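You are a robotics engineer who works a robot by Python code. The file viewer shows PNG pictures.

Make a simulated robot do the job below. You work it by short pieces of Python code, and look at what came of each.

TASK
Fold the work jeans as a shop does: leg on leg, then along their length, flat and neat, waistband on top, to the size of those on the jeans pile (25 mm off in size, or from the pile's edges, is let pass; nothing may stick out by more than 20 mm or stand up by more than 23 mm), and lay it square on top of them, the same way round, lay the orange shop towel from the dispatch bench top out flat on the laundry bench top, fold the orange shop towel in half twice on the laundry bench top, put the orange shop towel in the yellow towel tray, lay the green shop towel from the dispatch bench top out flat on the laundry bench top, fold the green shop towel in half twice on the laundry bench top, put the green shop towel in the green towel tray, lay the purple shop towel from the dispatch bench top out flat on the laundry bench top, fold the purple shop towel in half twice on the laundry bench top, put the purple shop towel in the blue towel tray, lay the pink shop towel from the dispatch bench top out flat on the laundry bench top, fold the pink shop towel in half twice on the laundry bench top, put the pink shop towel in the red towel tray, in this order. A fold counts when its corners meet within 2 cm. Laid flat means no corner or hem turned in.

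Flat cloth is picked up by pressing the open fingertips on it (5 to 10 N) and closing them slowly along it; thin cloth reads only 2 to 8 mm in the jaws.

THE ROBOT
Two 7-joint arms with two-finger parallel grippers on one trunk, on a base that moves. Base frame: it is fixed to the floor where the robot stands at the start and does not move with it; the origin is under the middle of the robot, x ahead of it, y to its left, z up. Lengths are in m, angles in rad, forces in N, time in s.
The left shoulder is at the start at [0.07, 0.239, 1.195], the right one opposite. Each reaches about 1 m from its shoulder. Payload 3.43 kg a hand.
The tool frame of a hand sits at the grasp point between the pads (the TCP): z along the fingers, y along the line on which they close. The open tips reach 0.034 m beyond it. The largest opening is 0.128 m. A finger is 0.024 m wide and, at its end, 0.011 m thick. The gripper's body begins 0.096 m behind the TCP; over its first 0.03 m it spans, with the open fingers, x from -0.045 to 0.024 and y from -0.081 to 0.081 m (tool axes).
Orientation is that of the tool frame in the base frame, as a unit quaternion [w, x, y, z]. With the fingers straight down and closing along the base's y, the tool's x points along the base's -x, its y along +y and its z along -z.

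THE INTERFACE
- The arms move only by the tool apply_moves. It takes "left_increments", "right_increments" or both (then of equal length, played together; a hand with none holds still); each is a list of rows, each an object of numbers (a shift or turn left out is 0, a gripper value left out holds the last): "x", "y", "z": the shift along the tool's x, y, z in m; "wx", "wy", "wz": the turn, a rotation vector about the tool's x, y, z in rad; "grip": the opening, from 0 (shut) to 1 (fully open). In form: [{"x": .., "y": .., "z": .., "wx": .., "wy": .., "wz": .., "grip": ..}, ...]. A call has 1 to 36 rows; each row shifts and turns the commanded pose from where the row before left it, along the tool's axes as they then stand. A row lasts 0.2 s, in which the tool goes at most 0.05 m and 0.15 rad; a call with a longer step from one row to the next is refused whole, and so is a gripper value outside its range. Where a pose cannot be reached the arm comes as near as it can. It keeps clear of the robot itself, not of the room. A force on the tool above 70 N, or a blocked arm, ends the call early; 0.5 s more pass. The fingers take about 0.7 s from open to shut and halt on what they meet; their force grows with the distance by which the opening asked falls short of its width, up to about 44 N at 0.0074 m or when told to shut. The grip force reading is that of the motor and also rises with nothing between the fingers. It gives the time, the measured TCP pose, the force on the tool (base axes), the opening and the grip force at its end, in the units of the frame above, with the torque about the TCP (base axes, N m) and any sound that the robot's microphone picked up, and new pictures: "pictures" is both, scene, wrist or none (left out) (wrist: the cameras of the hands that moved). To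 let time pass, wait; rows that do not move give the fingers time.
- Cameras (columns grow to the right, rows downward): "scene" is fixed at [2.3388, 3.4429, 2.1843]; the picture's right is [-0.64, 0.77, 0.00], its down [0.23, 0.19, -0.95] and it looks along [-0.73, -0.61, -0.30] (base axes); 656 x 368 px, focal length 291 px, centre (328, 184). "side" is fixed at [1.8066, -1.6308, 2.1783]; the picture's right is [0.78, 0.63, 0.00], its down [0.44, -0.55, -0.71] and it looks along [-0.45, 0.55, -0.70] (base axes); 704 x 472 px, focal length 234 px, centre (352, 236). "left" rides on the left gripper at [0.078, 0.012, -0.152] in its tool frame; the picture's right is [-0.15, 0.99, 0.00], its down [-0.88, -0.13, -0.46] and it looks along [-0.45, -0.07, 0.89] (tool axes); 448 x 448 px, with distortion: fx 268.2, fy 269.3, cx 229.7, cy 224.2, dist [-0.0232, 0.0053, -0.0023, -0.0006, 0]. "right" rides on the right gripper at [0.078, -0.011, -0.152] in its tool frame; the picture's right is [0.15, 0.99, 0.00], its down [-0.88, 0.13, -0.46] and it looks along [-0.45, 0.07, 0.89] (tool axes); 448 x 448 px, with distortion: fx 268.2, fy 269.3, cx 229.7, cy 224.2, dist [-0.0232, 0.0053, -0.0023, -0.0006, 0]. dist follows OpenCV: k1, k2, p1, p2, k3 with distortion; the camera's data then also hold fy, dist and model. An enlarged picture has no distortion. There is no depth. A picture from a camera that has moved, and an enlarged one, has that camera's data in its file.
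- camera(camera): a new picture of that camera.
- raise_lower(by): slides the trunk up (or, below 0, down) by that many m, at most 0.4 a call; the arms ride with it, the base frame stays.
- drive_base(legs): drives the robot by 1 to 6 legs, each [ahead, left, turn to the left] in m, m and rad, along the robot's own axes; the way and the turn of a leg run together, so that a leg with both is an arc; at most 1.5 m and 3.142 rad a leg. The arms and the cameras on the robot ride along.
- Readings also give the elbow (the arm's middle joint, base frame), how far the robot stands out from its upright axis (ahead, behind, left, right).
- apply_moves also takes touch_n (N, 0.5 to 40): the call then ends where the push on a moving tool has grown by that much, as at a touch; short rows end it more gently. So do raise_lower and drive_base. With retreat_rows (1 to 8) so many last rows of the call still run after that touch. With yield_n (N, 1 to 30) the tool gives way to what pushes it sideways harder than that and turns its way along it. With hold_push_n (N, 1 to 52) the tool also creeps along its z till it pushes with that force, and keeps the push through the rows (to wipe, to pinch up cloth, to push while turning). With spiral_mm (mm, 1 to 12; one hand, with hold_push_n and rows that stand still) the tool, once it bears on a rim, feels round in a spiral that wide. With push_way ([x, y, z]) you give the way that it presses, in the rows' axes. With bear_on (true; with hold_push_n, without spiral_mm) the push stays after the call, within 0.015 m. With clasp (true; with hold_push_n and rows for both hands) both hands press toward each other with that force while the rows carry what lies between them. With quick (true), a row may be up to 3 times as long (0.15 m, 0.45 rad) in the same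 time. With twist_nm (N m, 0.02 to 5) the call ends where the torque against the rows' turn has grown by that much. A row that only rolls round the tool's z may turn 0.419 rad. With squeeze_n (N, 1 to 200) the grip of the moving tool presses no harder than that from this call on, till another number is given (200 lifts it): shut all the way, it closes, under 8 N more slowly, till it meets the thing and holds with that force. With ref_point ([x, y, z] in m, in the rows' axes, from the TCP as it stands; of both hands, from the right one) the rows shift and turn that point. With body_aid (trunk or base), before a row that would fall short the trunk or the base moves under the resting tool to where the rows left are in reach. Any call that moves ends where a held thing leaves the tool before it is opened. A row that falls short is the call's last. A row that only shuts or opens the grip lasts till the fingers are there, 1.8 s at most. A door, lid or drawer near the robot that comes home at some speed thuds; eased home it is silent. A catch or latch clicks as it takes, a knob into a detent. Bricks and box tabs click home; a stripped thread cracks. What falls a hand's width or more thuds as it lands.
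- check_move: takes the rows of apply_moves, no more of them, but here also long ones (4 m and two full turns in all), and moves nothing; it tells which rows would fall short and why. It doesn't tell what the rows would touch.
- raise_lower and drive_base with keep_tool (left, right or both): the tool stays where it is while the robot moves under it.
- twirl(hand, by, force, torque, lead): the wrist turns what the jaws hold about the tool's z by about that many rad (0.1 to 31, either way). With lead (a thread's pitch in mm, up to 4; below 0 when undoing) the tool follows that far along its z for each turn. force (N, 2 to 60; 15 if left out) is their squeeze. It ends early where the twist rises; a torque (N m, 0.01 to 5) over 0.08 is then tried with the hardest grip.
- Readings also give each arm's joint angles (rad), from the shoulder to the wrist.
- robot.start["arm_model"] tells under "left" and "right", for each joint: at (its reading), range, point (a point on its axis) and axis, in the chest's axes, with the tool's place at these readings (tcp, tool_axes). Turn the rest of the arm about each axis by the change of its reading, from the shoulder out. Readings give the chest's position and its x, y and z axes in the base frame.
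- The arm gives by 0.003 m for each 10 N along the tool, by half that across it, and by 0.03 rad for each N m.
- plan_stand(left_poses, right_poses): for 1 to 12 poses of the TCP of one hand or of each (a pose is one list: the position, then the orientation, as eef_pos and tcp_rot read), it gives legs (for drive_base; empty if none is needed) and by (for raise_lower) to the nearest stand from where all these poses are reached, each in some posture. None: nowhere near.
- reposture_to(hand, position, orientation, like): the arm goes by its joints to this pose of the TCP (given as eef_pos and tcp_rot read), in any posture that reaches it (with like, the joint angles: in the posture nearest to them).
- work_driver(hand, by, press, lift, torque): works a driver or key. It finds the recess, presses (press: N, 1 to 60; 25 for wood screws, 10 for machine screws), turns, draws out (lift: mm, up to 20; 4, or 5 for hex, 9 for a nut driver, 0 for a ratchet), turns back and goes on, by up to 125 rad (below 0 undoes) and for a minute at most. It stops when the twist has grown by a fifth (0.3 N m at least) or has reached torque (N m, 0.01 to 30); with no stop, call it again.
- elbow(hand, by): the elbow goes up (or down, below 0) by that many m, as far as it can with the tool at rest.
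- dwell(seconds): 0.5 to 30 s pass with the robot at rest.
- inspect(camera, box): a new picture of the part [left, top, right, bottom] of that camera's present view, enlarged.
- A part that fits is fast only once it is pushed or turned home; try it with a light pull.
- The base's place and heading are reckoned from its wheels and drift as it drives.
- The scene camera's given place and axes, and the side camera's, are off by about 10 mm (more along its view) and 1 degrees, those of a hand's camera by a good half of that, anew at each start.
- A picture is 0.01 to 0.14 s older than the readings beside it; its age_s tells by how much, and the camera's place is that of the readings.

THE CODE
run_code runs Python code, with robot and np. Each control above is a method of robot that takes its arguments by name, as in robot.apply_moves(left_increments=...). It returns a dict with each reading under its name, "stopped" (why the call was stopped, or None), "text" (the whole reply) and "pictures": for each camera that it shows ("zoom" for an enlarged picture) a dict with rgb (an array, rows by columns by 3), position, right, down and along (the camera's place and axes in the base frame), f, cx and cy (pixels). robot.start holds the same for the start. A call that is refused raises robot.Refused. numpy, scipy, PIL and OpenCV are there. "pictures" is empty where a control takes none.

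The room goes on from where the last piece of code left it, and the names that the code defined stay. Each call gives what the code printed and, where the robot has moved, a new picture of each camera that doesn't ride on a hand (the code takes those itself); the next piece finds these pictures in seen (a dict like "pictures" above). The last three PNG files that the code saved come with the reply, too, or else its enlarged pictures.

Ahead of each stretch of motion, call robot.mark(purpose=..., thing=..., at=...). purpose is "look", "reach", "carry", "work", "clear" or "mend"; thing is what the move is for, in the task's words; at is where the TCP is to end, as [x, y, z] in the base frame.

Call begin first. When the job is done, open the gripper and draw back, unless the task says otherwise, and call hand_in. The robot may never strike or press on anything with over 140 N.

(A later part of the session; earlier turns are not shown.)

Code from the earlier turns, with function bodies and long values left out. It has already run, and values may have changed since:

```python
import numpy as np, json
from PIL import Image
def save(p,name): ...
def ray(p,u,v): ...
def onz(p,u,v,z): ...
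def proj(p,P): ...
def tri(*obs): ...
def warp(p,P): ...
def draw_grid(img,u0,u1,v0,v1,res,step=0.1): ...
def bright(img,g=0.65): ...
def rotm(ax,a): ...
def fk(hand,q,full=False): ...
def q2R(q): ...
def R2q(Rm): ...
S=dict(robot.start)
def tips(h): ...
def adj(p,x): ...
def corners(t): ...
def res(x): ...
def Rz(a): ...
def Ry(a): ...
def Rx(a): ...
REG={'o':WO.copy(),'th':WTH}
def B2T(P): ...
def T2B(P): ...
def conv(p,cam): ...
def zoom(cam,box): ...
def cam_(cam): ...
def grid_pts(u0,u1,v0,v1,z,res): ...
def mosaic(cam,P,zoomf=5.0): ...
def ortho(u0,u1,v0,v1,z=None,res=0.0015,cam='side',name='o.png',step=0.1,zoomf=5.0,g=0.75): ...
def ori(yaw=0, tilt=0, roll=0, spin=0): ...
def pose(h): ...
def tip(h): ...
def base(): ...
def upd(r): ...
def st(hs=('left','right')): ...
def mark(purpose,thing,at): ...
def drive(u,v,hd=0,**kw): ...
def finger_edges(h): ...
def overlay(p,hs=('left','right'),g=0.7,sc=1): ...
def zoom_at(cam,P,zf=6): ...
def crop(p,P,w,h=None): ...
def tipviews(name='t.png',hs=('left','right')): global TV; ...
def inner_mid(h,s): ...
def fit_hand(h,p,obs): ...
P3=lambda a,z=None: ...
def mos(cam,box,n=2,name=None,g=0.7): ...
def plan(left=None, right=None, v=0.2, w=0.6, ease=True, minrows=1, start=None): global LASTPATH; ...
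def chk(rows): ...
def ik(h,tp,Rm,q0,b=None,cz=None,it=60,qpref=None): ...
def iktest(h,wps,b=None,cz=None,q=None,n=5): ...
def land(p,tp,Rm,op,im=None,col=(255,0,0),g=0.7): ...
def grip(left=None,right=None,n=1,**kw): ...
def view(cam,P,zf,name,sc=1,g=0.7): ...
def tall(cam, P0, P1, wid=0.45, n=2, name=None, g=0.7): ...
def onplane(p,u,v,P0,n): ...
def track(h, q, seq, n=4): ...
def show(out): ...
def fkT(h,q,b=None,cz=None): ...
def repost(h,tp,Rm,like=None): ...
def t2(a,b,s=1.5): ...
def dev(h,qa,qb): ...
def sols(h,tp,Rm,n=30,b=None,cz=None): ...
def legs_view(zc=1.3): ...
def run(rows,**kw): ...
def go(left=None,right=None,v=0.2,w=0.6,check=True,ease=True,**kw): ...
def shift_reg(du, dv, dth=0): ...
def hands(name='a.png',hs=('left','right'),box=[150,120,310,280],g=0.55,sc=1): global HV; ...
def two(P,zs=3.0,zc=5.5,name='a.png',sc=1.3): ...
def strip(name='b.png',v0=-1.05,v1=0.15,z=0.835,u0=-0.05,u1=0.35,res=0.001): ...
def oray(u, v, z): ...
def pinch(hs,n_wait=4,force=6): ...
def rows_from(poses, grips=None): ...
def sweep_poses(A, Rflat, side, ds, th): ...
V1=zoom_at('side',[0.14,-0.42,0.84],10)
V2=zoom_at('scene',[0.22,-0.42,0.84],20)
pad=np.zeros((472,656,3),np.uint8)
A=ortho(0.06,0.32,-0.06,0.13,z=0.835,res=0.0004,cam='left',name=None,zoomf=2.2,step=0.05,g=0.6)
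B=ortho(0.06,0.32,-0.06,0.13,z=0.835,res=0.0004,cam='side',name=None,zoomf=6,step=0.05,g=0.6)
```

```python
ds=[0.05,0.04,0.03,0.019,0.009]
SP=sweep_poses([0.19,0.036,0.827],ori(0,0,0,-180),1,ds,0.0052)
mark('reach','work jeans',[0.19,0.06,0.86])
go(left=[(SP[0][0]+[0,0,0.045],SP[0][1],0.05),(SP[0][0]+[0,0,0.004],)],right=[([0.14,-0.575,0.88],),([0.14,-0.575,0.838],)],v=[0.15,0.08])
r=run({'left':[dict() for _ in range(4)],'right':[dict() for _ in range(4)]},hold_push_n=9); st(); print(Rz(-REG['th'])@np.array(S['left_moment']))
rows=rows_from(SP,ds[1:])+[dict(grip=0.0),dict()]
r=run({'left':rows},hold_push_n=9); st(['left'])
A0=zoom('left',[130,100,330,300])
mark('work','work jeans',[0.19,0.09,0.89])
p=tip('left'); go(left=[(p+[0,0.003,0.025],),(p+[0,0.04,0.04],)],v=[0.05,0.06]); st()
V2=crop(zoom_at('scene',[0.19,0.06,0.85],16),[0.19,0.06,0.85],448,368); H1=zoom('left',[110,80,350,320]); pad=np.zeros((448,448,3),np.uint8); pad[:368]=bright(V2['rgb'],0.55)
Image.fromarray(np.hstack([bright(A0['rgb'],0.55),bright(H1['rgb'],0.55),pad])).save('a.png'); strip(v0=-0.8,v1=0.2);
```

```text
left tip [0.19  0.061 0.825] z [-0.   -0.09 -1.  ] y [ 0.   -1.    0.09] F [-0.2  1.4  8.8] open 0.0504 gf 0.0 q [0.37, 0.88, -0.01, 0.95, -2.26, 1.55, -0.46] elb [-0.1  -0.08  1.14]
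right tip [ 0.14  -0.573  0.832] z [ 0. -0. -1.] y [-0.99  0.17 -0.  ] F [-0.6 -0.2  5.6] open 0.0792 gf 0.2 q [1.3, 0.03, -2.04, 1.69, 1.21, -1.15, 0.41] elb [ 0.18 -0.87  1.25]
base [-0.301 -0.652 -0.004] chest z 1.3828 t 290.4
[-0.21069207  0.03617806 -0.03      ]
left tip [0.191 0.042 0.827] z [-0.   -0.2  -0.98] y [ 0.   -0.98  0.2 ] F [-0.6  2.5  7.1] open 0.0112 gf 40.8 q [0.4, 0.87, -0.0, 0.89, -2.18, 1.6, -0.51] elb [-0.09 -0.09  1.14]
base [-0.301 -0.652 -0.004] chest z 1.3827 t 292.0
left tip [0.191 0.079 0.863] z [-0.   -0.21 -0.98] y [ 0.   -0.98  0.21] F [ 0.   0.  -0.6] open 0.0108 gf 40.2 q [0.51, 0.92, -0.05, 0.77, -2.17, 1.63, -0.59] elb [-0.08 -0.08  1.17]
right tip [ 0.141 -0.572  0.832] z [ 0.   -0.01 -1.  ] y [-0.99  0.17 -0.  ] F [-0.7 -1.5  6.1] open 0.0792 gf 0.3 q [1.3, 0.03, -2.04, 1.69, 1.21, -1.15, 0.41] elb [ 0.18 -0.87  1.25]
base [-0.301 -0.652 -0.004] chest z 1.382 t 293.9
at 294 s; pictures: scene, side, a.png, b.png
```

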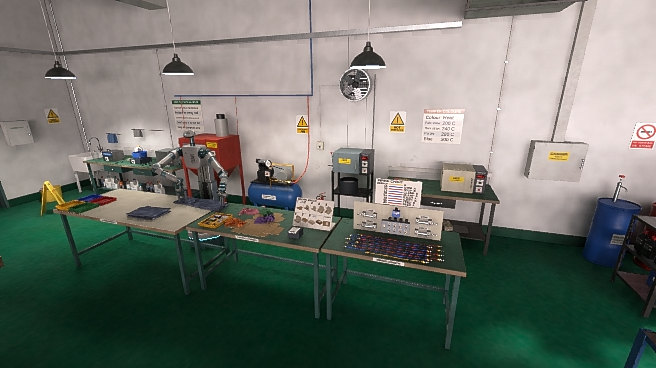

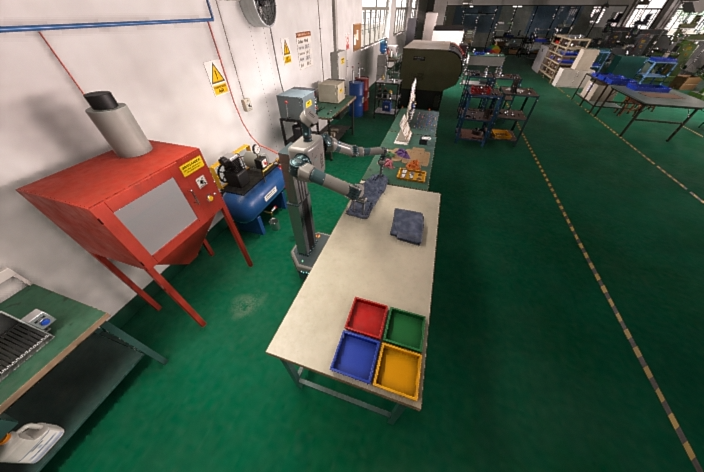

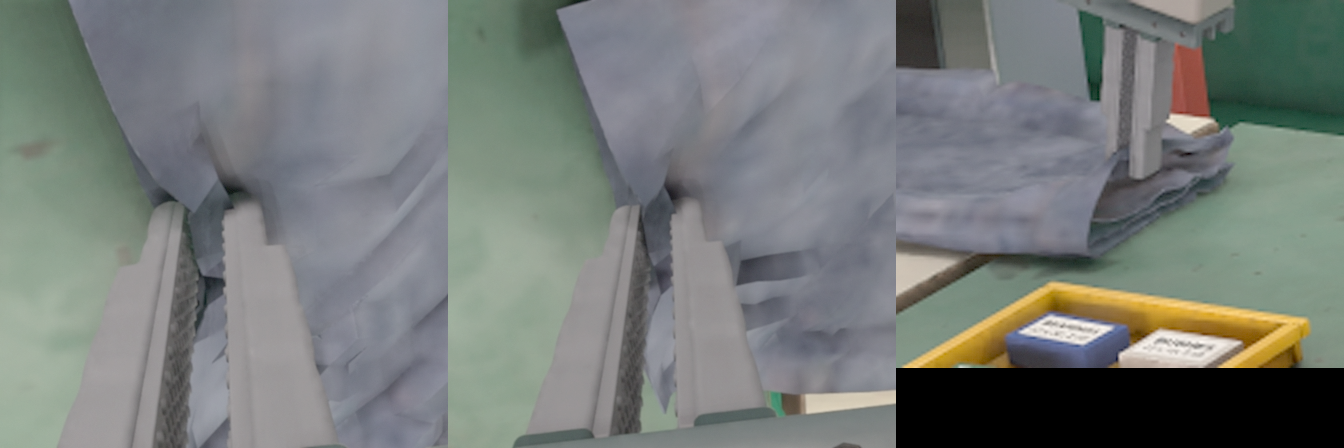

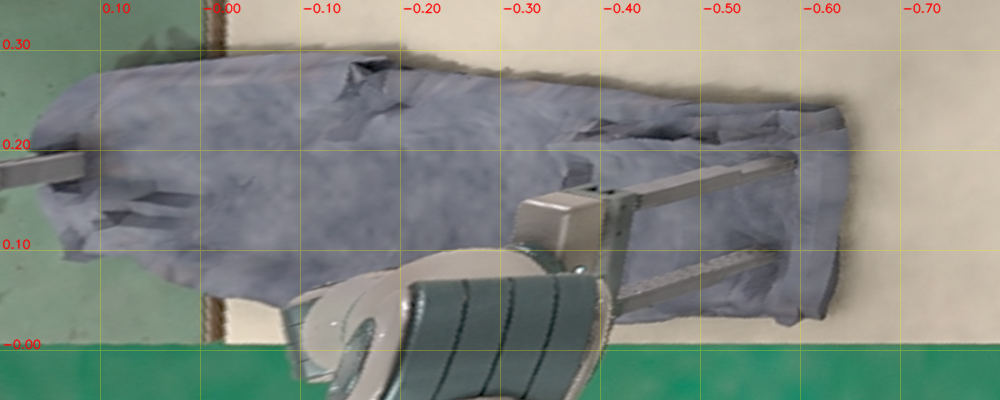

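```python
p=tip('left'); go(left=[(p+[0,0.022,-0.015],)],v=0.05); st()
print(Rz(-REG['th'])@np.array(robot.dwell(seconds=0.5)['left_contact_force']))
p=tip('left'); go(left=[([p[0],p[1]-0.003,0.833],ori(0,0,-6,-180)),([p[0],p[1],0.835],None,0.045),([p[0],p[1]-0.005,0.89],ori(0,0,-5,-180),0.07)],v=[0.05,0.03,0.1]); st(['left'])
A=ortho(0.06,0.32,-0.01,0.18,z=0.835,res=0.0004,cam='left',name=None,zoomf=2.2,step=0.05,g=0.6)
V2=crop(zoom_at('scene',[0.19,0.1,0.84],20),[0.19,0.1,0.84],500,368); pad=np.zeros((A.shape[0],500,3),np.uint8); pad[:368]=bright(V2['rgb'],0.55)
Image.fromarray(np.hstack([A,pad])).save('a.png'); strip(v0=-0.8,v1=0.2);
```

```text
left tip [0.191 0.102 0.847] z [-0.01 -0.2  -0.98] y [ 0.   -0.98  0.2 ] F [ 0.7 -2.2 -0.7] open 0.0108 gf 39.8 q [0.65, 0.91, -0.12, 0.52, -2.22, 1.55, -0.73] elb [-0.05 -0.07  1.19]
right tip [ 0.14  -0.572  0.832] z [ 0. -0. -1.] y [-0.98  0.17 -0.  ] F [ 0.4 -0.8  5.5] open 0.0792 gf 0.2 q [1.3, 0.03, -2.04, 1.69, 1.21, -1.15, 0.42] elb [ 0.18 -0.87  1.25]
base [-0.301 -0.652 -0.004] chest z 1.382 t 295.4
[ 0.23476276 -1.36926493 -0.2       ]
left tip [0.19  0.096 0.892] z [ 0.   -0.08 -1.  ] y [-0.   -1.    0.08] F [ 0.5  0.5 -0.3] open 0.0701 gf 0.0 q [0.43, 0.96, -0.02, 0.96, -2.21, 1.64, -0.48] elb [-0.1  -0.06  1.17]
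base [-0.301 -0.652 -0.004] chest z 1.3816 t 297.8
at 298 s; pictures: scene, side, a.png, b.png
```

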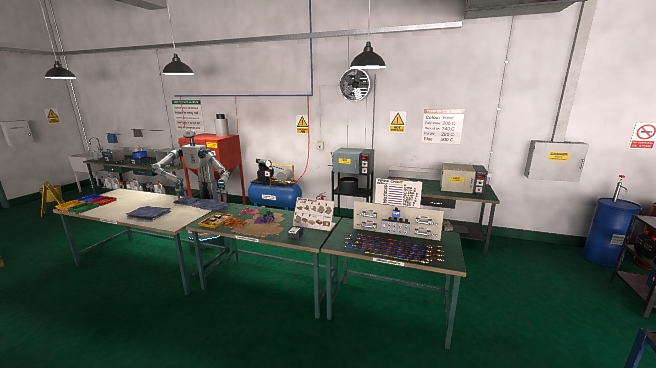

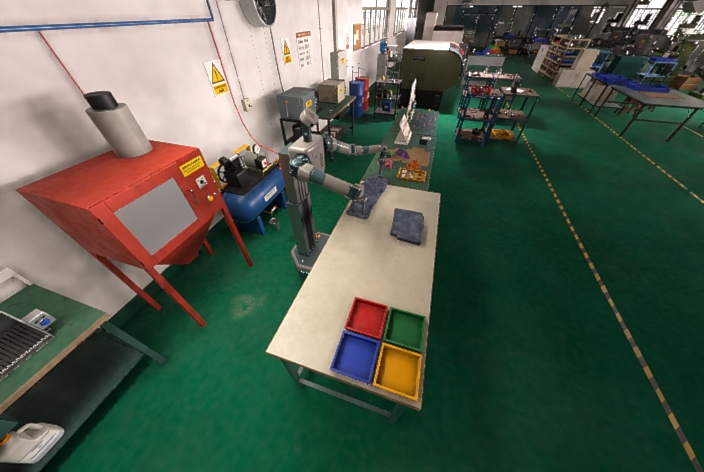

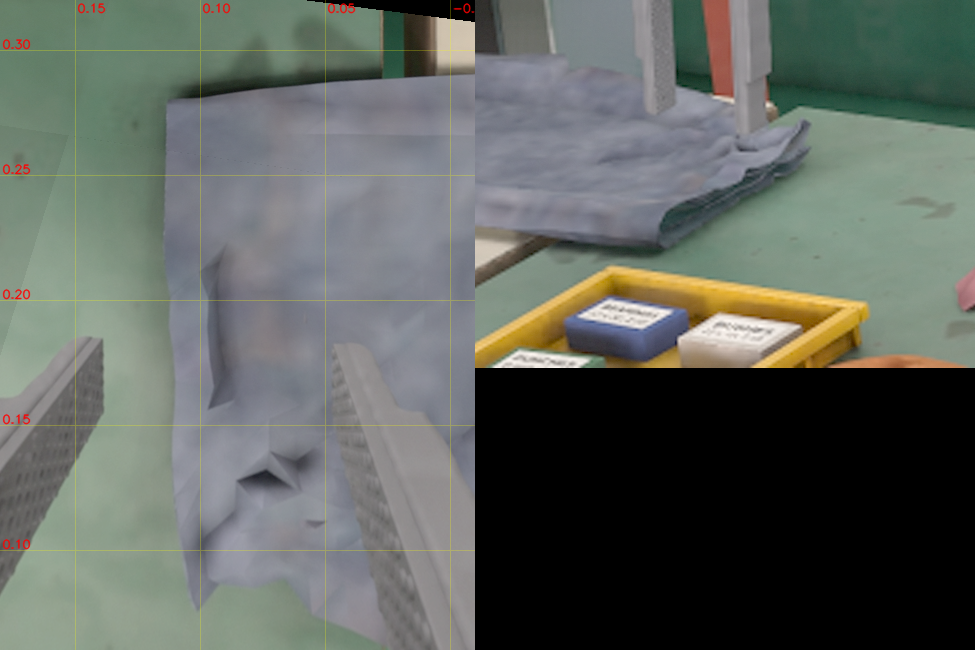

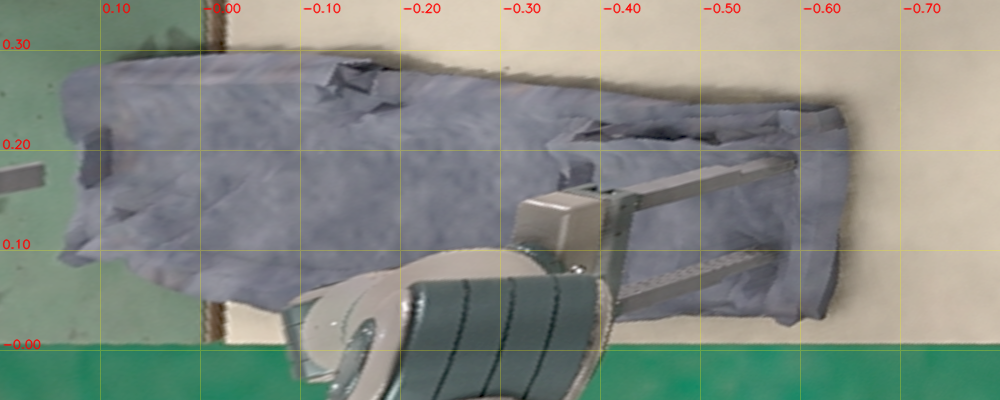

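```python
ds=[0.068,0.055,0.043,0.031,0.02,0.01]
SP=sweep_poses([0.187,0.055,0.828],ori(0,0,0,-180),1,ds,0.0072)
mark('reach','work jeans',[0.187,0.09,0.86])
go(left=[(SP[0][0]+[0,0,0.004],SP[0][1],0.068)],v=0.08)
r=run({'left':[dict() for _ in range(5)]},hold_push_n=9); st(['left']); print(Rz(-REG['th'])@np.array(S['left_moment']))
```

```text
left tip [0.188 0.09  0.824] z [ 0.   -0.08 -1.  ] y [-0.   -1.    0.08] F [-0.7 -0.1  9.6] open 0.0685 gf 0.1 q [0.44, 0.9, -0.07, 0.82, -2.23, 1.5, -0.54] elb [-0.09 -0.08  1.15]
base [-0.301 -0.652 -0.004] chest z 1.3819 t 300.6
[ 0.23989943  0.07034391 -0.01      ]
at 301 s; pictures: scene, side
```

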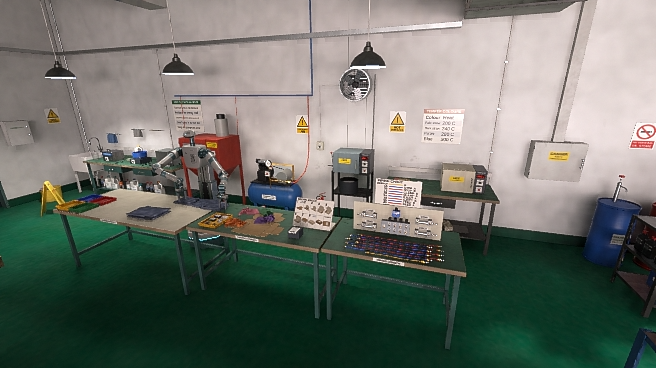

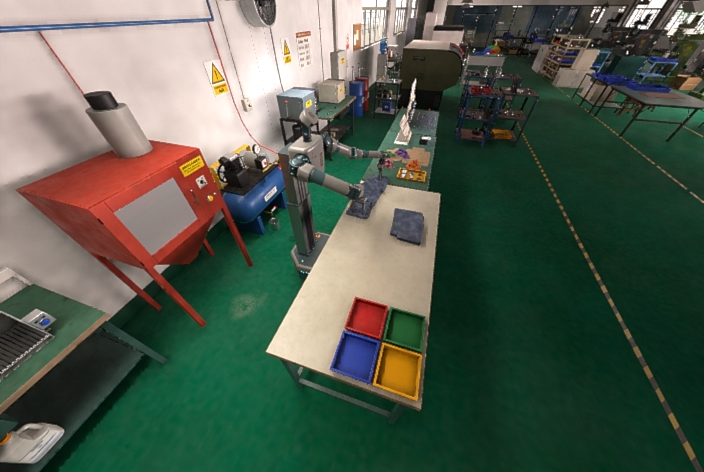

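```python
SPa=sweep_poses([0.187,0.055,0.828],ori(0,0,0,-180),1,ds,0.0064); SPb=sweep_poses([0.187,0.055,0.828],ori(0,0,0,-180),1,ds,0.0058)
rows=rows_from([SPa[0]]+SPb,[None]+ds[1:]); rows=rows[:1]+[dict(),dict()]+rows[1:]+[dict(grip=0.0),dict()]
r=run({'left':rows},hold_push_n=10); st(['left'])
A0=zoom('left',[130,100,330,300])
mark('work','work jeans',[0.19,0.05,0.93])
p=tip('left'); q_=tip('right'); go(left=[(p+[0,0.0,0.03],),(p+[0,-0.01,0.075],)],right=[(q_+[0,0,0.03],),(q_+[0.0,-0.03,0.075],)],v=[0.06,0.1]); st()
V2=crop(zoom_at('scene',[0.19,0.06,0.86],16),[0.19,0.06,0.86],448,368); H1=zoom('left',[110,80,350,320]); pad=np.zeros((448,448,3),np.uint8); pad[:368]=bright(V2['rgb'],0.55)
Image.fromarray(np.hstack([bright(A0['rgb'],0.55),bright(H1['rgb'],0.55),pad])).save('a.png')
```

```text
left tip [0.187 0.06  0.828] z [ 0.   -0.21 -0.98] y [ 0.   -0.98  0.21] F [-0.   2.2 10.7] open 0.0086 gf 38.3 q [0.47, 0.89, -0.06, 0.77, -2.14, 1.56, -0.58] elb [-0.08 -0.08  1.16]
base [-0.301 -0.652 -0.004] chest z 1.3818 t 303.2
OFF by {'left': array([ 0.001, -0.   , -0.008]), 'right': array([-0.001, -0.   , -0.003])}
left tip [0.188 0.049 0.894] z [-0.   -0.21 -0.98] y [-0.   -0.98  0.21] F [ 0.2 -0.2 -1.6] open 0.0079 gf 36.1 q [0.38, 0.96, 0.0, 1.03, -2.08, 1.7, -0.42] elb [-0.11 -0.06  1.17]
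right tip [ 0.139 -0.602  0.904] z [ 0. -0. -1.] y [-0.99  0.17 -0.  ] F [-0.2 -0.2  0.6] open 0.0792 gf 0.0 q [1.42, 0.12, -1.99, 1.88, 1.27, -1.21, 0.45] elb [ 0.19 -0.91  1.3 ]
base [-0.301 -0.652 -0.004] chest z 1.3824 t 305.2
at 306 s; pictures: scene, side, a.png
```

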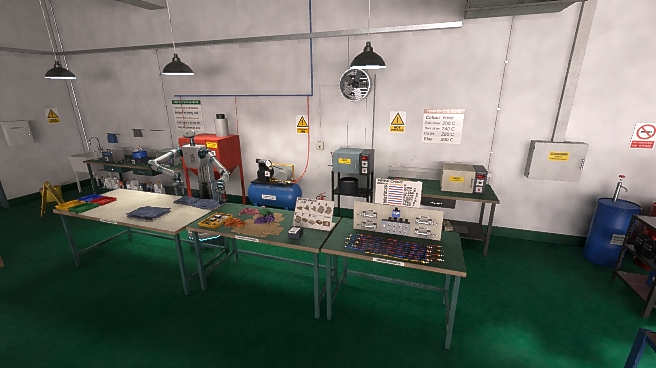

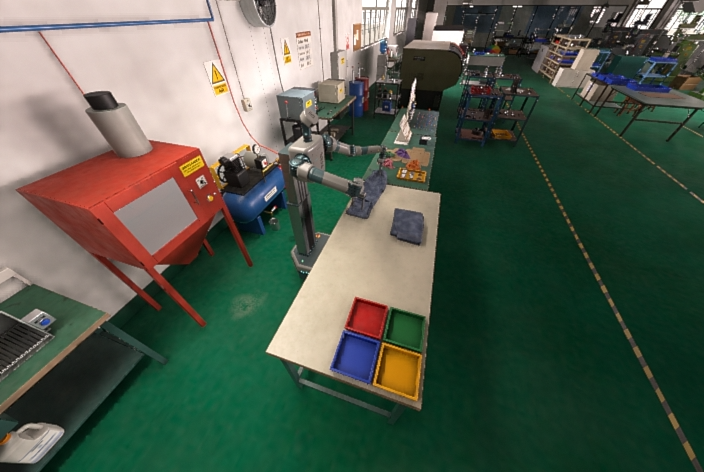

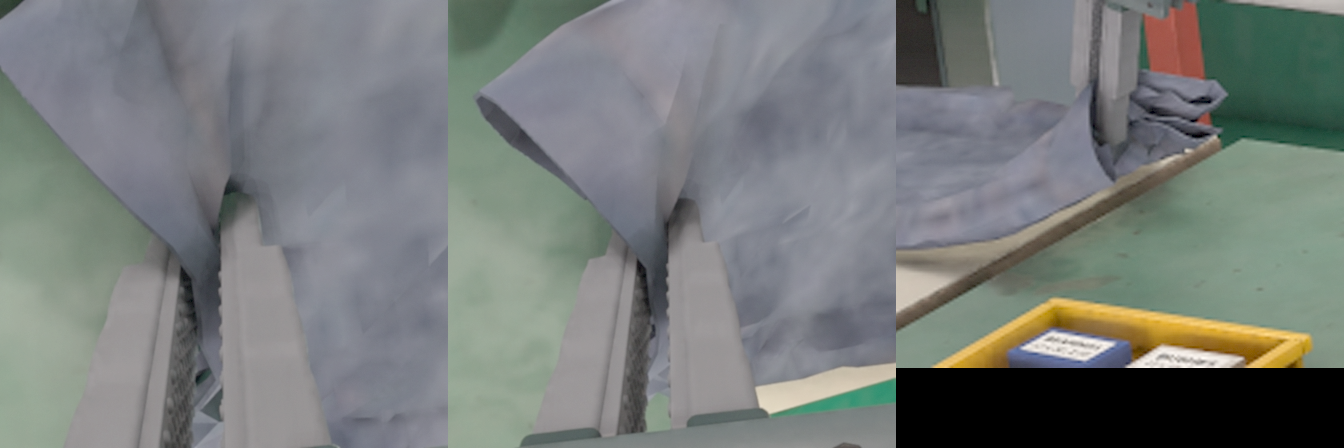

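```python
mark('work','work jeans',[0.195,-0.635,0.9])
o=lambda r_: ori(0,0,r_,-180)
go(left=[([0.189,-0.04,1.01],o(-10)),([0.19,-0.17,1.105],o(0)),([0.192,-0.31,1.13],o(15)),([0.194,-0.44,1.085],o(32)),([0.195,-0.545,0.99],o(45)),([0.195,-0.595,0.915],o(52)),([0.195,-0.607,0.882],o(54))],
   right=[([0.17,-0.72,0.97],ori(65,0)),([0.2,-0.86,1.0],ori(45,0)),([0.22,-1.0,1.02],ori(25,0)),([0.22,-1.12,1.02],ori(10,0))],v=0.17); st()
strip(v0=-0.8,v1=-0.15,z=0.85,res=0.0007); view('scene',[0.15,-0.5,0.85],13,'a.png',1.3,0.6);
```

```text
left tip [ 0.193 -0.603  0.884] z [ 0.    0.81 -0.59] y [-0.   -0.59 -0.81] F [ 0.6  1.1 -0.2] open 0.0079 gf 34.6 q [1.29, -0.27, -2.25, 1.18, -1.63, 1.86, 1.56] elb [ 0.15 -0.55  1.25]
right tip [ 0.22  -1.123  1.02 ] z [-0.  0. -1.] y [-0.17  0.98  0.  ] F [0.8 0.4 0.6] open 0.0792 gf 0.1 q [1.71, 1.24, -1.99, 1.88, 1.52, -1.28, 0.47] elb [-0.06 -1.29  1.39]
base [-0.301 -0.652 -0.004] chest z 1.3823 t 312.6
at 313 s; pictures: scene, side, b.png, a.png
```

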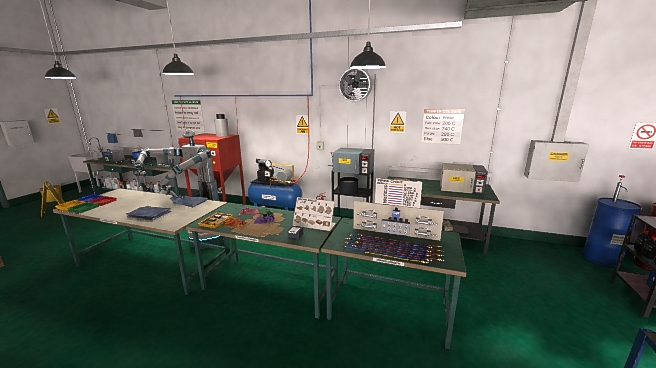

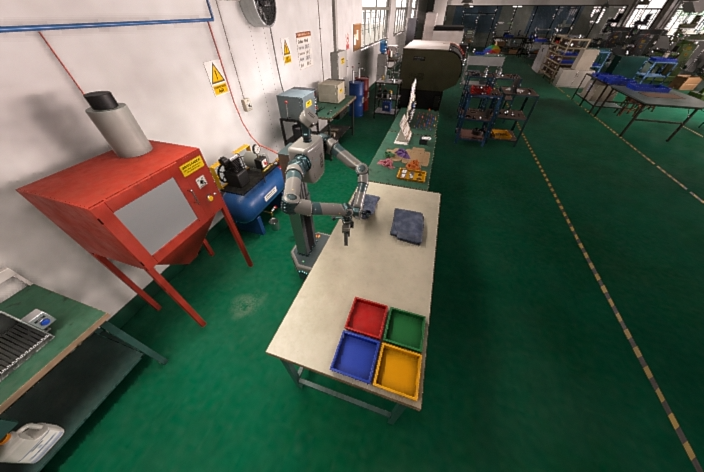

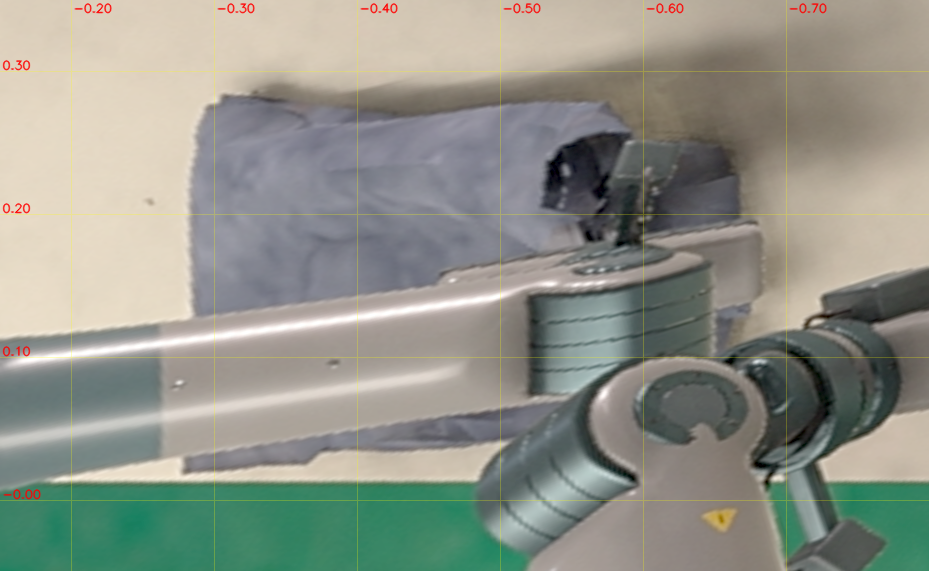

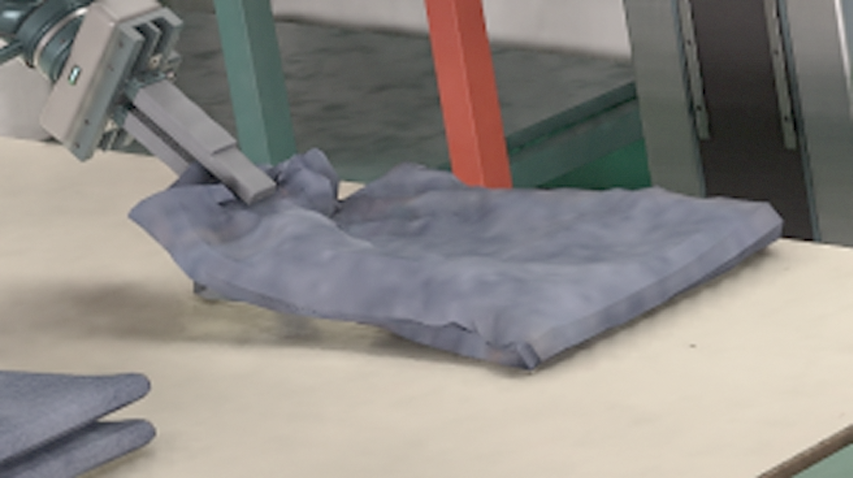

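```python
go(left=[([0.2,-0.612,0.866],)],v=0.06)
mark('clear','work jeans',[0.2,-0.55,1.03])
p=tip('left')
go(left=[(p+[0,-0.003,0.008],None,0.035),(p+[0,-0.06,0.012],o(42),0.04),(p+[0,-0.085,0.06],o(28),0.045),([0.24,-0.55,1.03],o(0),0.06)],v=[0.02,0.08,0.15,0.2]); st(['left'])
strip(v0=-0.8,v1=-0.15,z=0.85,res=0.0007); view('scene',[0.15,-0.5,0.85],13,'a.png',1.3,0.6); ortho(-0.05,0.35,-0.8,-0.15,z=0.85,res=0.0007,cam='left',name='c.png',zoomf=2,g=0.6);
```

```text
left tip [ 0.238 -0.554  1.028] z [ 0. -0. -1.] y [-0. -1.  0.] F [0.3 0.1 0.5] open 0.06 gf 0.0 q [1.59, 0.51, -1.82, 1.94, -1.65, 1.34, 1.44] elb [ 0.16 -0.23  1.38]
base [-0.301 -0.652 -0.004] chest z 1.3808 t 318.1
at 318 s; pictures: scene, side, b.png, a.png, c.png
```

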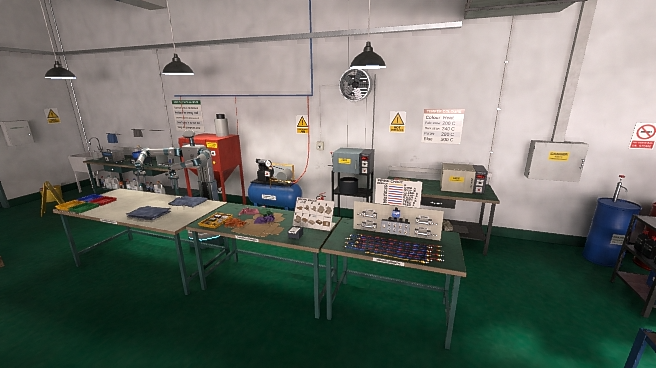

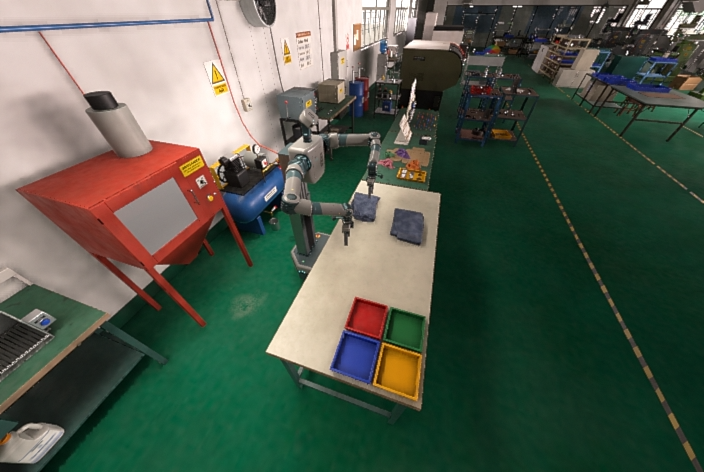

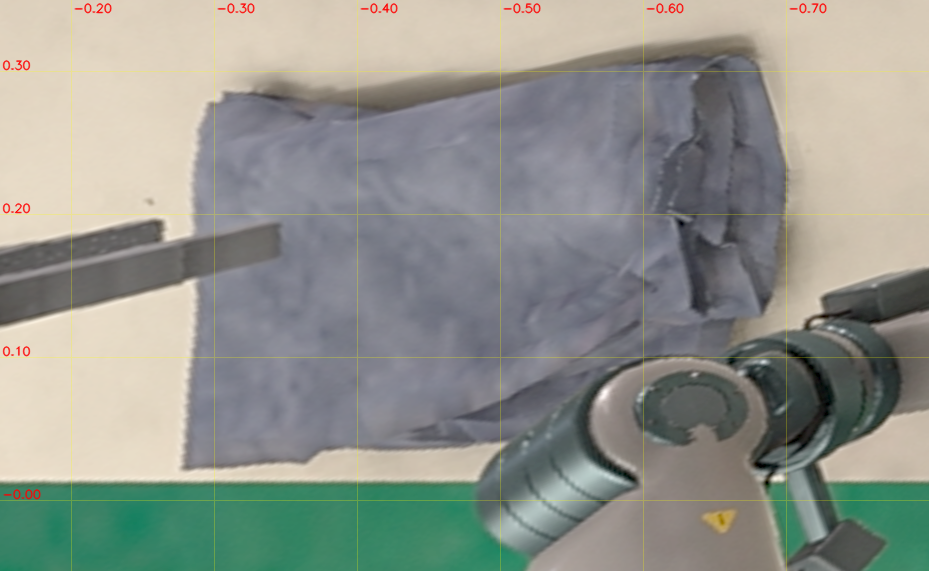

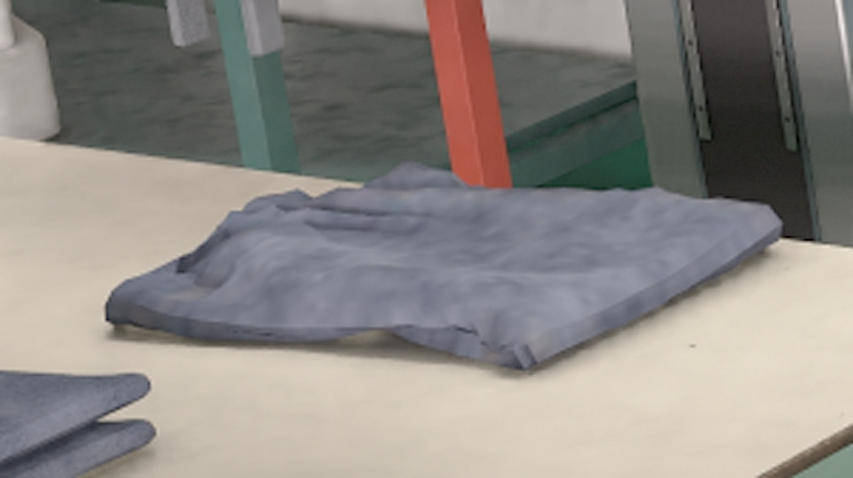

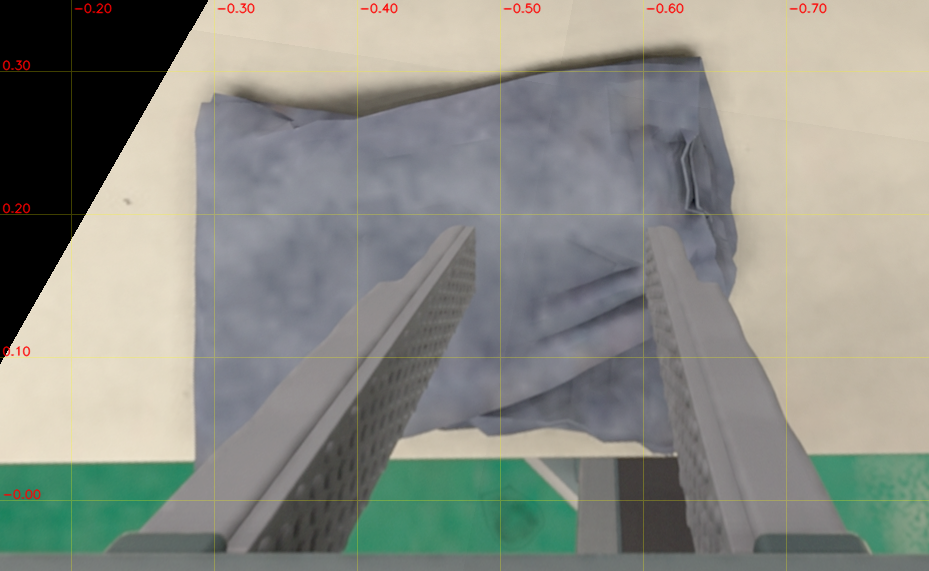

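```python
bb=[-0.58,-0.465,0]
show(track('left',S['left_joint angles'],[([0.185,-0.345,0.9],ori(90),bb,1.28),([0.185,-0.345,0.833],ori(90),bb,1.28),([0.065,-0.345,0.833],ori(90),bb,1.28),([-0.05,-0.345,0.95],ori(90,0,-45),bb,1.28),([-0.13,-0.345,0.82],ori(90,0,-88),bb,1.28),([-0.005,-0.345,0.82],ori(90,0,-88),bb,1.28),([0.1,-0.345,1.06],ori(90,0,-75),bb,1.28),([0.38,-0.345,1.06],ori(90,0,-75),bb,1.28),([0.27,-0.345,0.88],ori(90,0,-75),bb,1.28)]))
show(track('right',S['right_joint angles'],[([0.18,-0.585,0.9],ori(90),bb,1.28),([0.18,-0.585,0.839],ori(90),bb,1.28),([0.06,-0.585,0.839],ori(90),bb,1.28),([-0.05,-0.585,0.95],ori(90,0,-45),bb,1.28),([-0.13,-0.585,0.82],ori(90,0,-88),bb,1.28),([-0.005,-0.585,0.82],ori(90,0,-88),bb,1.28),([0.1,-0.585,1.06],ori(90,0,-75),bb,1.28),([0.38,-0.585,1.06],ori(90,0,-75),bb,1.28),([0.27,-0.585,0.88],ori(90,0,-75),bb,1.28)]))
V2=zoom_at('scene',[0.15,-0.5,0.85],13); H1=mos('left',[60,60,400,340],2,'a.png',0.6)
```

```text
[ 1.49  0.23 -1.77  0.94 -1.5   1.35 -0.87] err 0.000 0.00 margin 0.63 elb [-0.09 -0.16  1.24]
   [ 1.39  0.19 -1.77  0.83 -1.54  1.28 -0.91] err 0.000 0.00 margin 0.59 elb [-0.1  -0.17  1.2 ]
   [ 1.42  0.42 -1.82  1.48 -1.68  1.25 -0.48] err 0.000 0.00 margin 0.67 elb [-0.12 -0.08  1.21]
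   [ 1.48  0.51 -2.01  2.47 -2.7   1.72  0.49] err 0.000 0.00 margin 0.04 elb [-0.13 -0.04  1.23]
   [ 1.15 -0.35 -2.54  2.21 -2.83  1.98  1.56] err 0.228 0.86 margin 0.03 elb [-0.16 -0.39  1.09]
   [ 1.31 -0.14 -2.54  1.91 -2.83  1.98  1.39] err 0.191 0.72 margin 0.03 elb [-0.11 -0.3   1.15]
   [ 1.92  0.21 -2.54  2.25 -2.83  1.63  0.97] err 0.082 0.34 margin 0.03 elb [-0.11 -0.15  1.4 ]
   [ 1.7   0.22 -2.32  1.27 -2.83  0.85  0.6 ] err 0.033 0.15 margin 0.03 elb [-0.09 -0.15  1.32]
   [ 1.54  0.11 -2.54  1.44 -2.83  1.17  1.03] err 0.038 0.31 margin 0.03 elb [-0.09 -0.2   1.24]
   [ 1.5   0.25 -1.79  0.97  1.65 -1.34 -0.85] err 0.000 0.00 margin 0.65 elb [-0.09 -0.78  1.25]
   [ 1.4   0.22 -1.77  0.89  1.59 -1.28 -0.89] err 0.000 0.00 margin 0.62 elb [-0.1  -0.76  1.2 ]
   [ 1.42  0.44 -1.8   1.51  1.45 -1.27 -0.47] err 0.000 0.00 margin 0.69 elb [-0.12 -0.86  1.21]
   [ 1.44  0.53 -1.97  2.47  0.42 -1.73  0.45] err 0.000 0.00 margin 0.04 elb [-0.13 -0.89  1.22]
   [ 0.37  0.57 -1.74  1.98 -1.24 -1.66  0.2 ] err 0.000 0.00 margin 0.04 elb [-0.38 -0.91  0.93]
   [ 0.38  0.54 -1.44  1.83 -1.12 -1.34  0.21] err 0.000 0.00 margin 0.47 elb [-0.37 -0.9   0.93]
   [ 0.78  0.54 -1.11  2.25 -0.25 -1.55 -0.4 ] err 0.000 0.00 margin 0.26 elb [-0.23 -0.9   1.02]
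   [ 1.07  0.31 -1.07  1.27 -0.08 -0.89 -0.43] err 0.000 0.00 margin 0.46 elb [-0.14 -0.81  1.1 ]
   [ 0.72  0.36 -1.09  1.42 -0.47 -0.89 -0.17] err 0.000 0.00 margin 0.73 elb [-0.23 -0.83  0.98]
at 318 s; pictures: a.png
```

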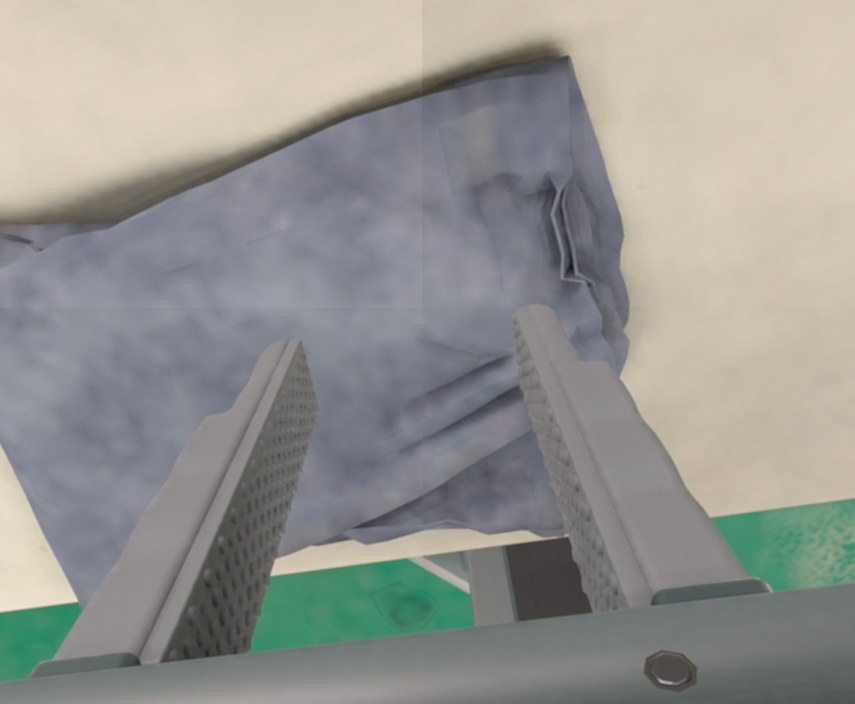

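```python
mark('reach','work jeans',[0.185,-0.345,0.93])
drive(-0.585,-0.465,0); upd(robot.raise_lower(by=-0.12))
go(left=[([0.185,-0.345,0.895],ori(90),0.07)],right=[([0.18,-0.585,0.895],ori(90),0.07)],v=0.2,w=0.73); st()
FL=lambda pitch,yaw: Rz(np.radians(yaw))@ori(90,0,-(90-pitch))
for yw in (0,20):
    rows=plan(left=[([0.065,-0.345,0.835],ori(90)),([0.04,-0.33,0.93],ori(90,0,-10)),([-0.09,-0.31,0.89],FL(40,-yw)),([-0.13,-0.31,0.82],FL(2,-yw)),([-0.005,-0.345,0.82],FL(2,-yw)),([0.05,-0.345,1.06],FL(15,-yw))],v=0.25,w=0.73); print(yw,chk(rows)['text'])
    rows=plan(right=[([0.06,-0.585,0.84],ori(90)),([0.04,-0.6,0.93],ori(90,0,-10)),([-0.09,-0.62,0.89],FL(40,yw)),([-0.13,-0.62,0.82],FL(2,yw)),([-0.005,-0.585,0.82],FL(2,yw)),([0.05,-0.585,1.06],FL(15,yw))],v=0.25,w=0.73); print(yw,chk(rows)['text'])
```

```text
left tip [ 0.186 -0.345  0.894] z [-0.  0. -1.] y [-1.  0.  0.] F [-0.3  0.3 -0.1] open 0.0703 gf 0.1 q [1.5, 0.22, -1.75, 0.91, -1.5, 1.38, -0.9] elb [-0.1  -0.17  1.23]
right tip [ 0.181 -0.585  0.896] z [ 0.  0. -1.] y [-1.    0.01 -0.  ] F [-0.8  1.  -0.8] open 0.0703 gf 0.2 q [1.54, 0.23, -1.82, 0.95, 1.69, -1.34, -0.85] elb [-0.09 -0.77  1.24]
base [-0.591 -0.468  0.007] chest z 1.2638 t 327.2
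0 left hand would fall short: row 15, 16, 17, 18, 19, 20, 21, 22, 23 (row 15: joint 4, 5 at its end (1 is at the shoulder); short by 0.007 m and 0.035 rad; another posture of the arm reaches the last pose; with body_aid the robot looks for a place from which the rows are in reach)
0 every row is in reach
20 left hand would fall short: row 16, 17, 18, 19, 20, 21, 22, 23, 24, 25, 26, 27 (row 16: joint 4, 5 at its end (1 is at the shoulder); short by 0.015 m and 0.087 rad; another posture of the arm reaches the last pose; with body_aid the robot looks for a place from which the rows are in reach)
20 right hand would fall short: row 16 (row 16: joint 4 at its end (1 is at the shoulder); short by 0.009 m and 0.052 rad; another posture of the arm reaches the last pose; with body_aid the robot looks for a place from which the rows are in reach)
at 327 s; pictures: scene, side
```

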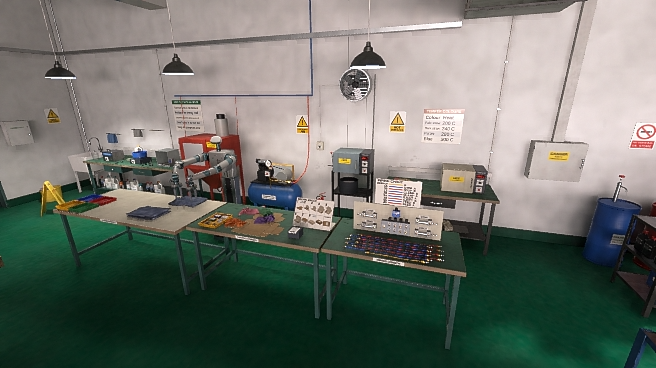

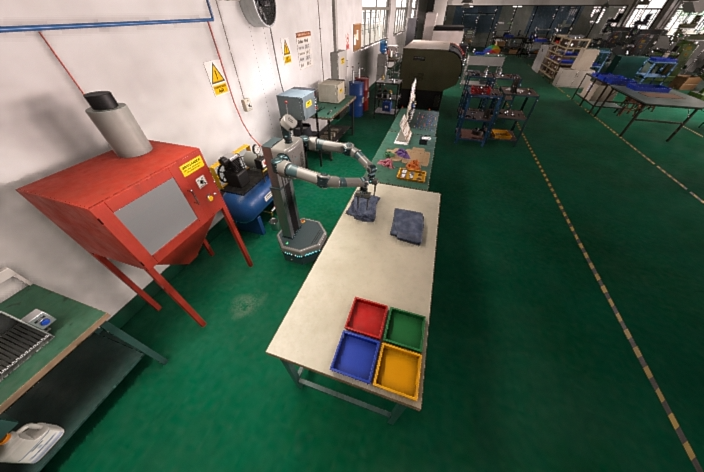

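```python
mark('carry','work jeans',[0.065,-0.345,0.868])
go(left=[([0.185,-0.345,0.838],)],right=[([0.18,-0.585,0.845],)],v=0.08)
run({'left':[dict() for _ in range(4)],'right':[dict() for _ in range(4)]},hold_push_n=7); st()
def slide(du,dv=0,n=6,hs=('left','right'),force=7):
    rows={}
    for h in hs:
        d=pose(h)[1].T@np.array([du,dv,0])/n; rows[h]=[dict(x=float(d[0]),y=float(d[1]),z=float(d[2])) for _ in range(n)]
    return run(rows,hold_push_n=force)
slide(-0.06,n=6); st()
strip(v0=-0.8,v1=-0.15,z=0.85,res=0.0008,u0=-0.12); view('scene',[0.12,-0.5,0.85],13,'a.png',1,0.6);
```

```text
left tip [ 0.184 -0.346  0.837] z [ 0.  0. -1.] y [-1.  0.  0.] F [ 0.9 -0.9  3.1] open 0.0703 gf 0.0 q [1.42, 0.2, -1.76, 0.84, -1.53, 1.31, -0.92] elb [-0.1  -0.18  1.19]
right tip [ 0.183 -0.584  0.842] z [ 0.  0. -1.] y [-1.    0.01 -0.  ] F [0.5 1.2 4.4] open 0.0703 gf 0.1 q [1.45, 0.2, -1.81, 0.88, 1.65, -1.28, -0.88] elb [-0.1  -0.76  1.21]
base [-0.591 -0.468  0.007] chest z 1.2633 t 330.0
left tip [ 0.125 -0.346  0.834] z [ 0. -0. -1.] y [-1. -0. -0.] F [ 2.3 -1.1  5.7] open 0.0702 gf 0.1 q [1.44, 0.33, -1.79, 1.2, -1.6, 1.27, -0.69] elb [-0.11 -0.12  1.21]
right tip [ 0.123 -0.585  0.839] z [ 0.01  0.01 -1.  ] y [-1.    0.01 -0.01] F [2.6 2.  5.7] open 0.0698 gf 0.0 q [1.47, 0.34, -1.83, 1.23, 1.57, -1.25, -0.65] elb [-0.11 -0.82  1.21]
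base [-0.591 -0.468  0.007] chest z 1.2633 t 331.8
at 332 s; pictures: scene, side, b.png, a.png
```

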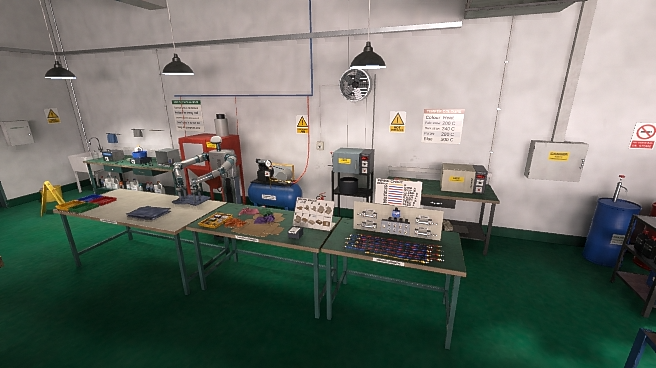

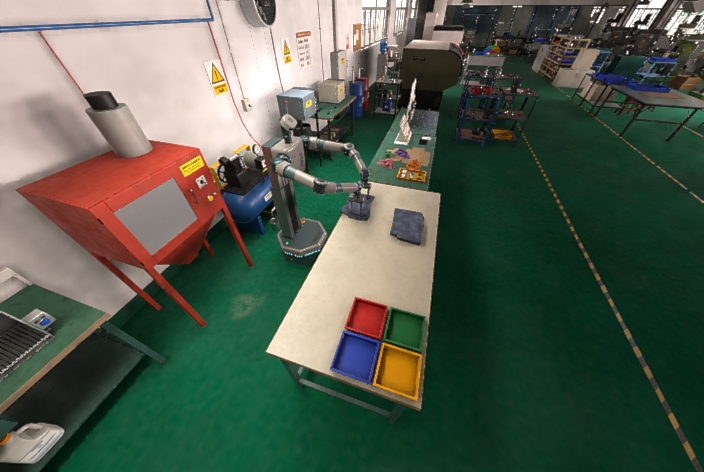

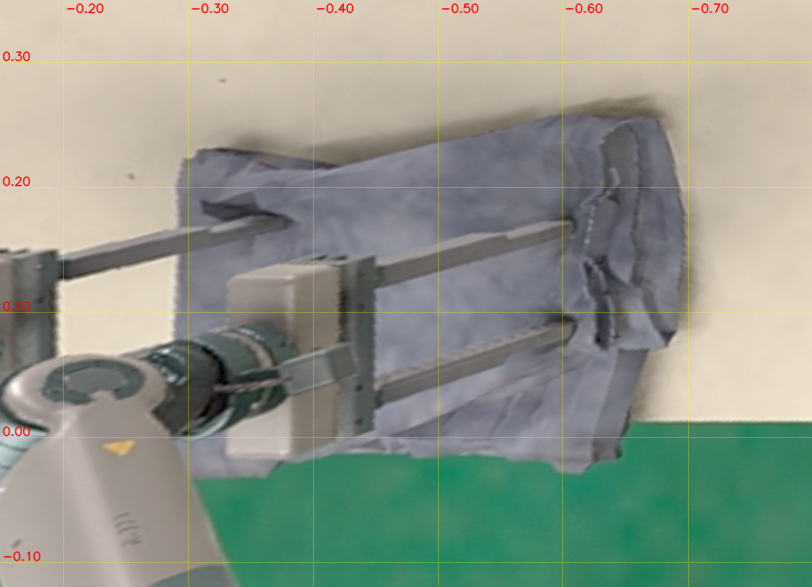

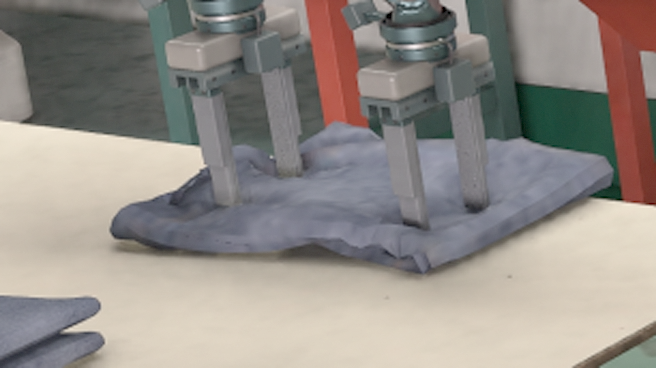

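```python
slide(-0.063,n=6); st()
view('scene',[0.03,-0.5,0.83],13,'a.png',1,0.6); V1=view('side',[0.0,-0.58,0.83],11,'b.png',1,0.55)
```

```text
left tip [ 0.061 -0.347  0.834] z [ 0. -0. -1.] y [-1. -0. -0.] F [ 0.4 -1.7  6.5] open 0.0703 gf 0.1 q [1.45, 0.43, -1.82, 1.49, -1.66, 1.26, -0.49] elb [-0.12 -0.08  1.21]
right tip [ 0.061 -0.584  0.838] z [ 0.01  0.01 -1.  ] y [-1.    0.01 -0.01] F [1.6 1.8 5.7] open 0.0699 gf 0.1 q [1.48, 0.43, -1.84, 1.51, 1.5, -1.25, -0.46] elb [-0.12 -0.86  1.22]
base [-0.591 -0.468  0.007] chest z 1.2638 t 333.8
at 334 s; pictures: scene, side, a.png, b.png
```

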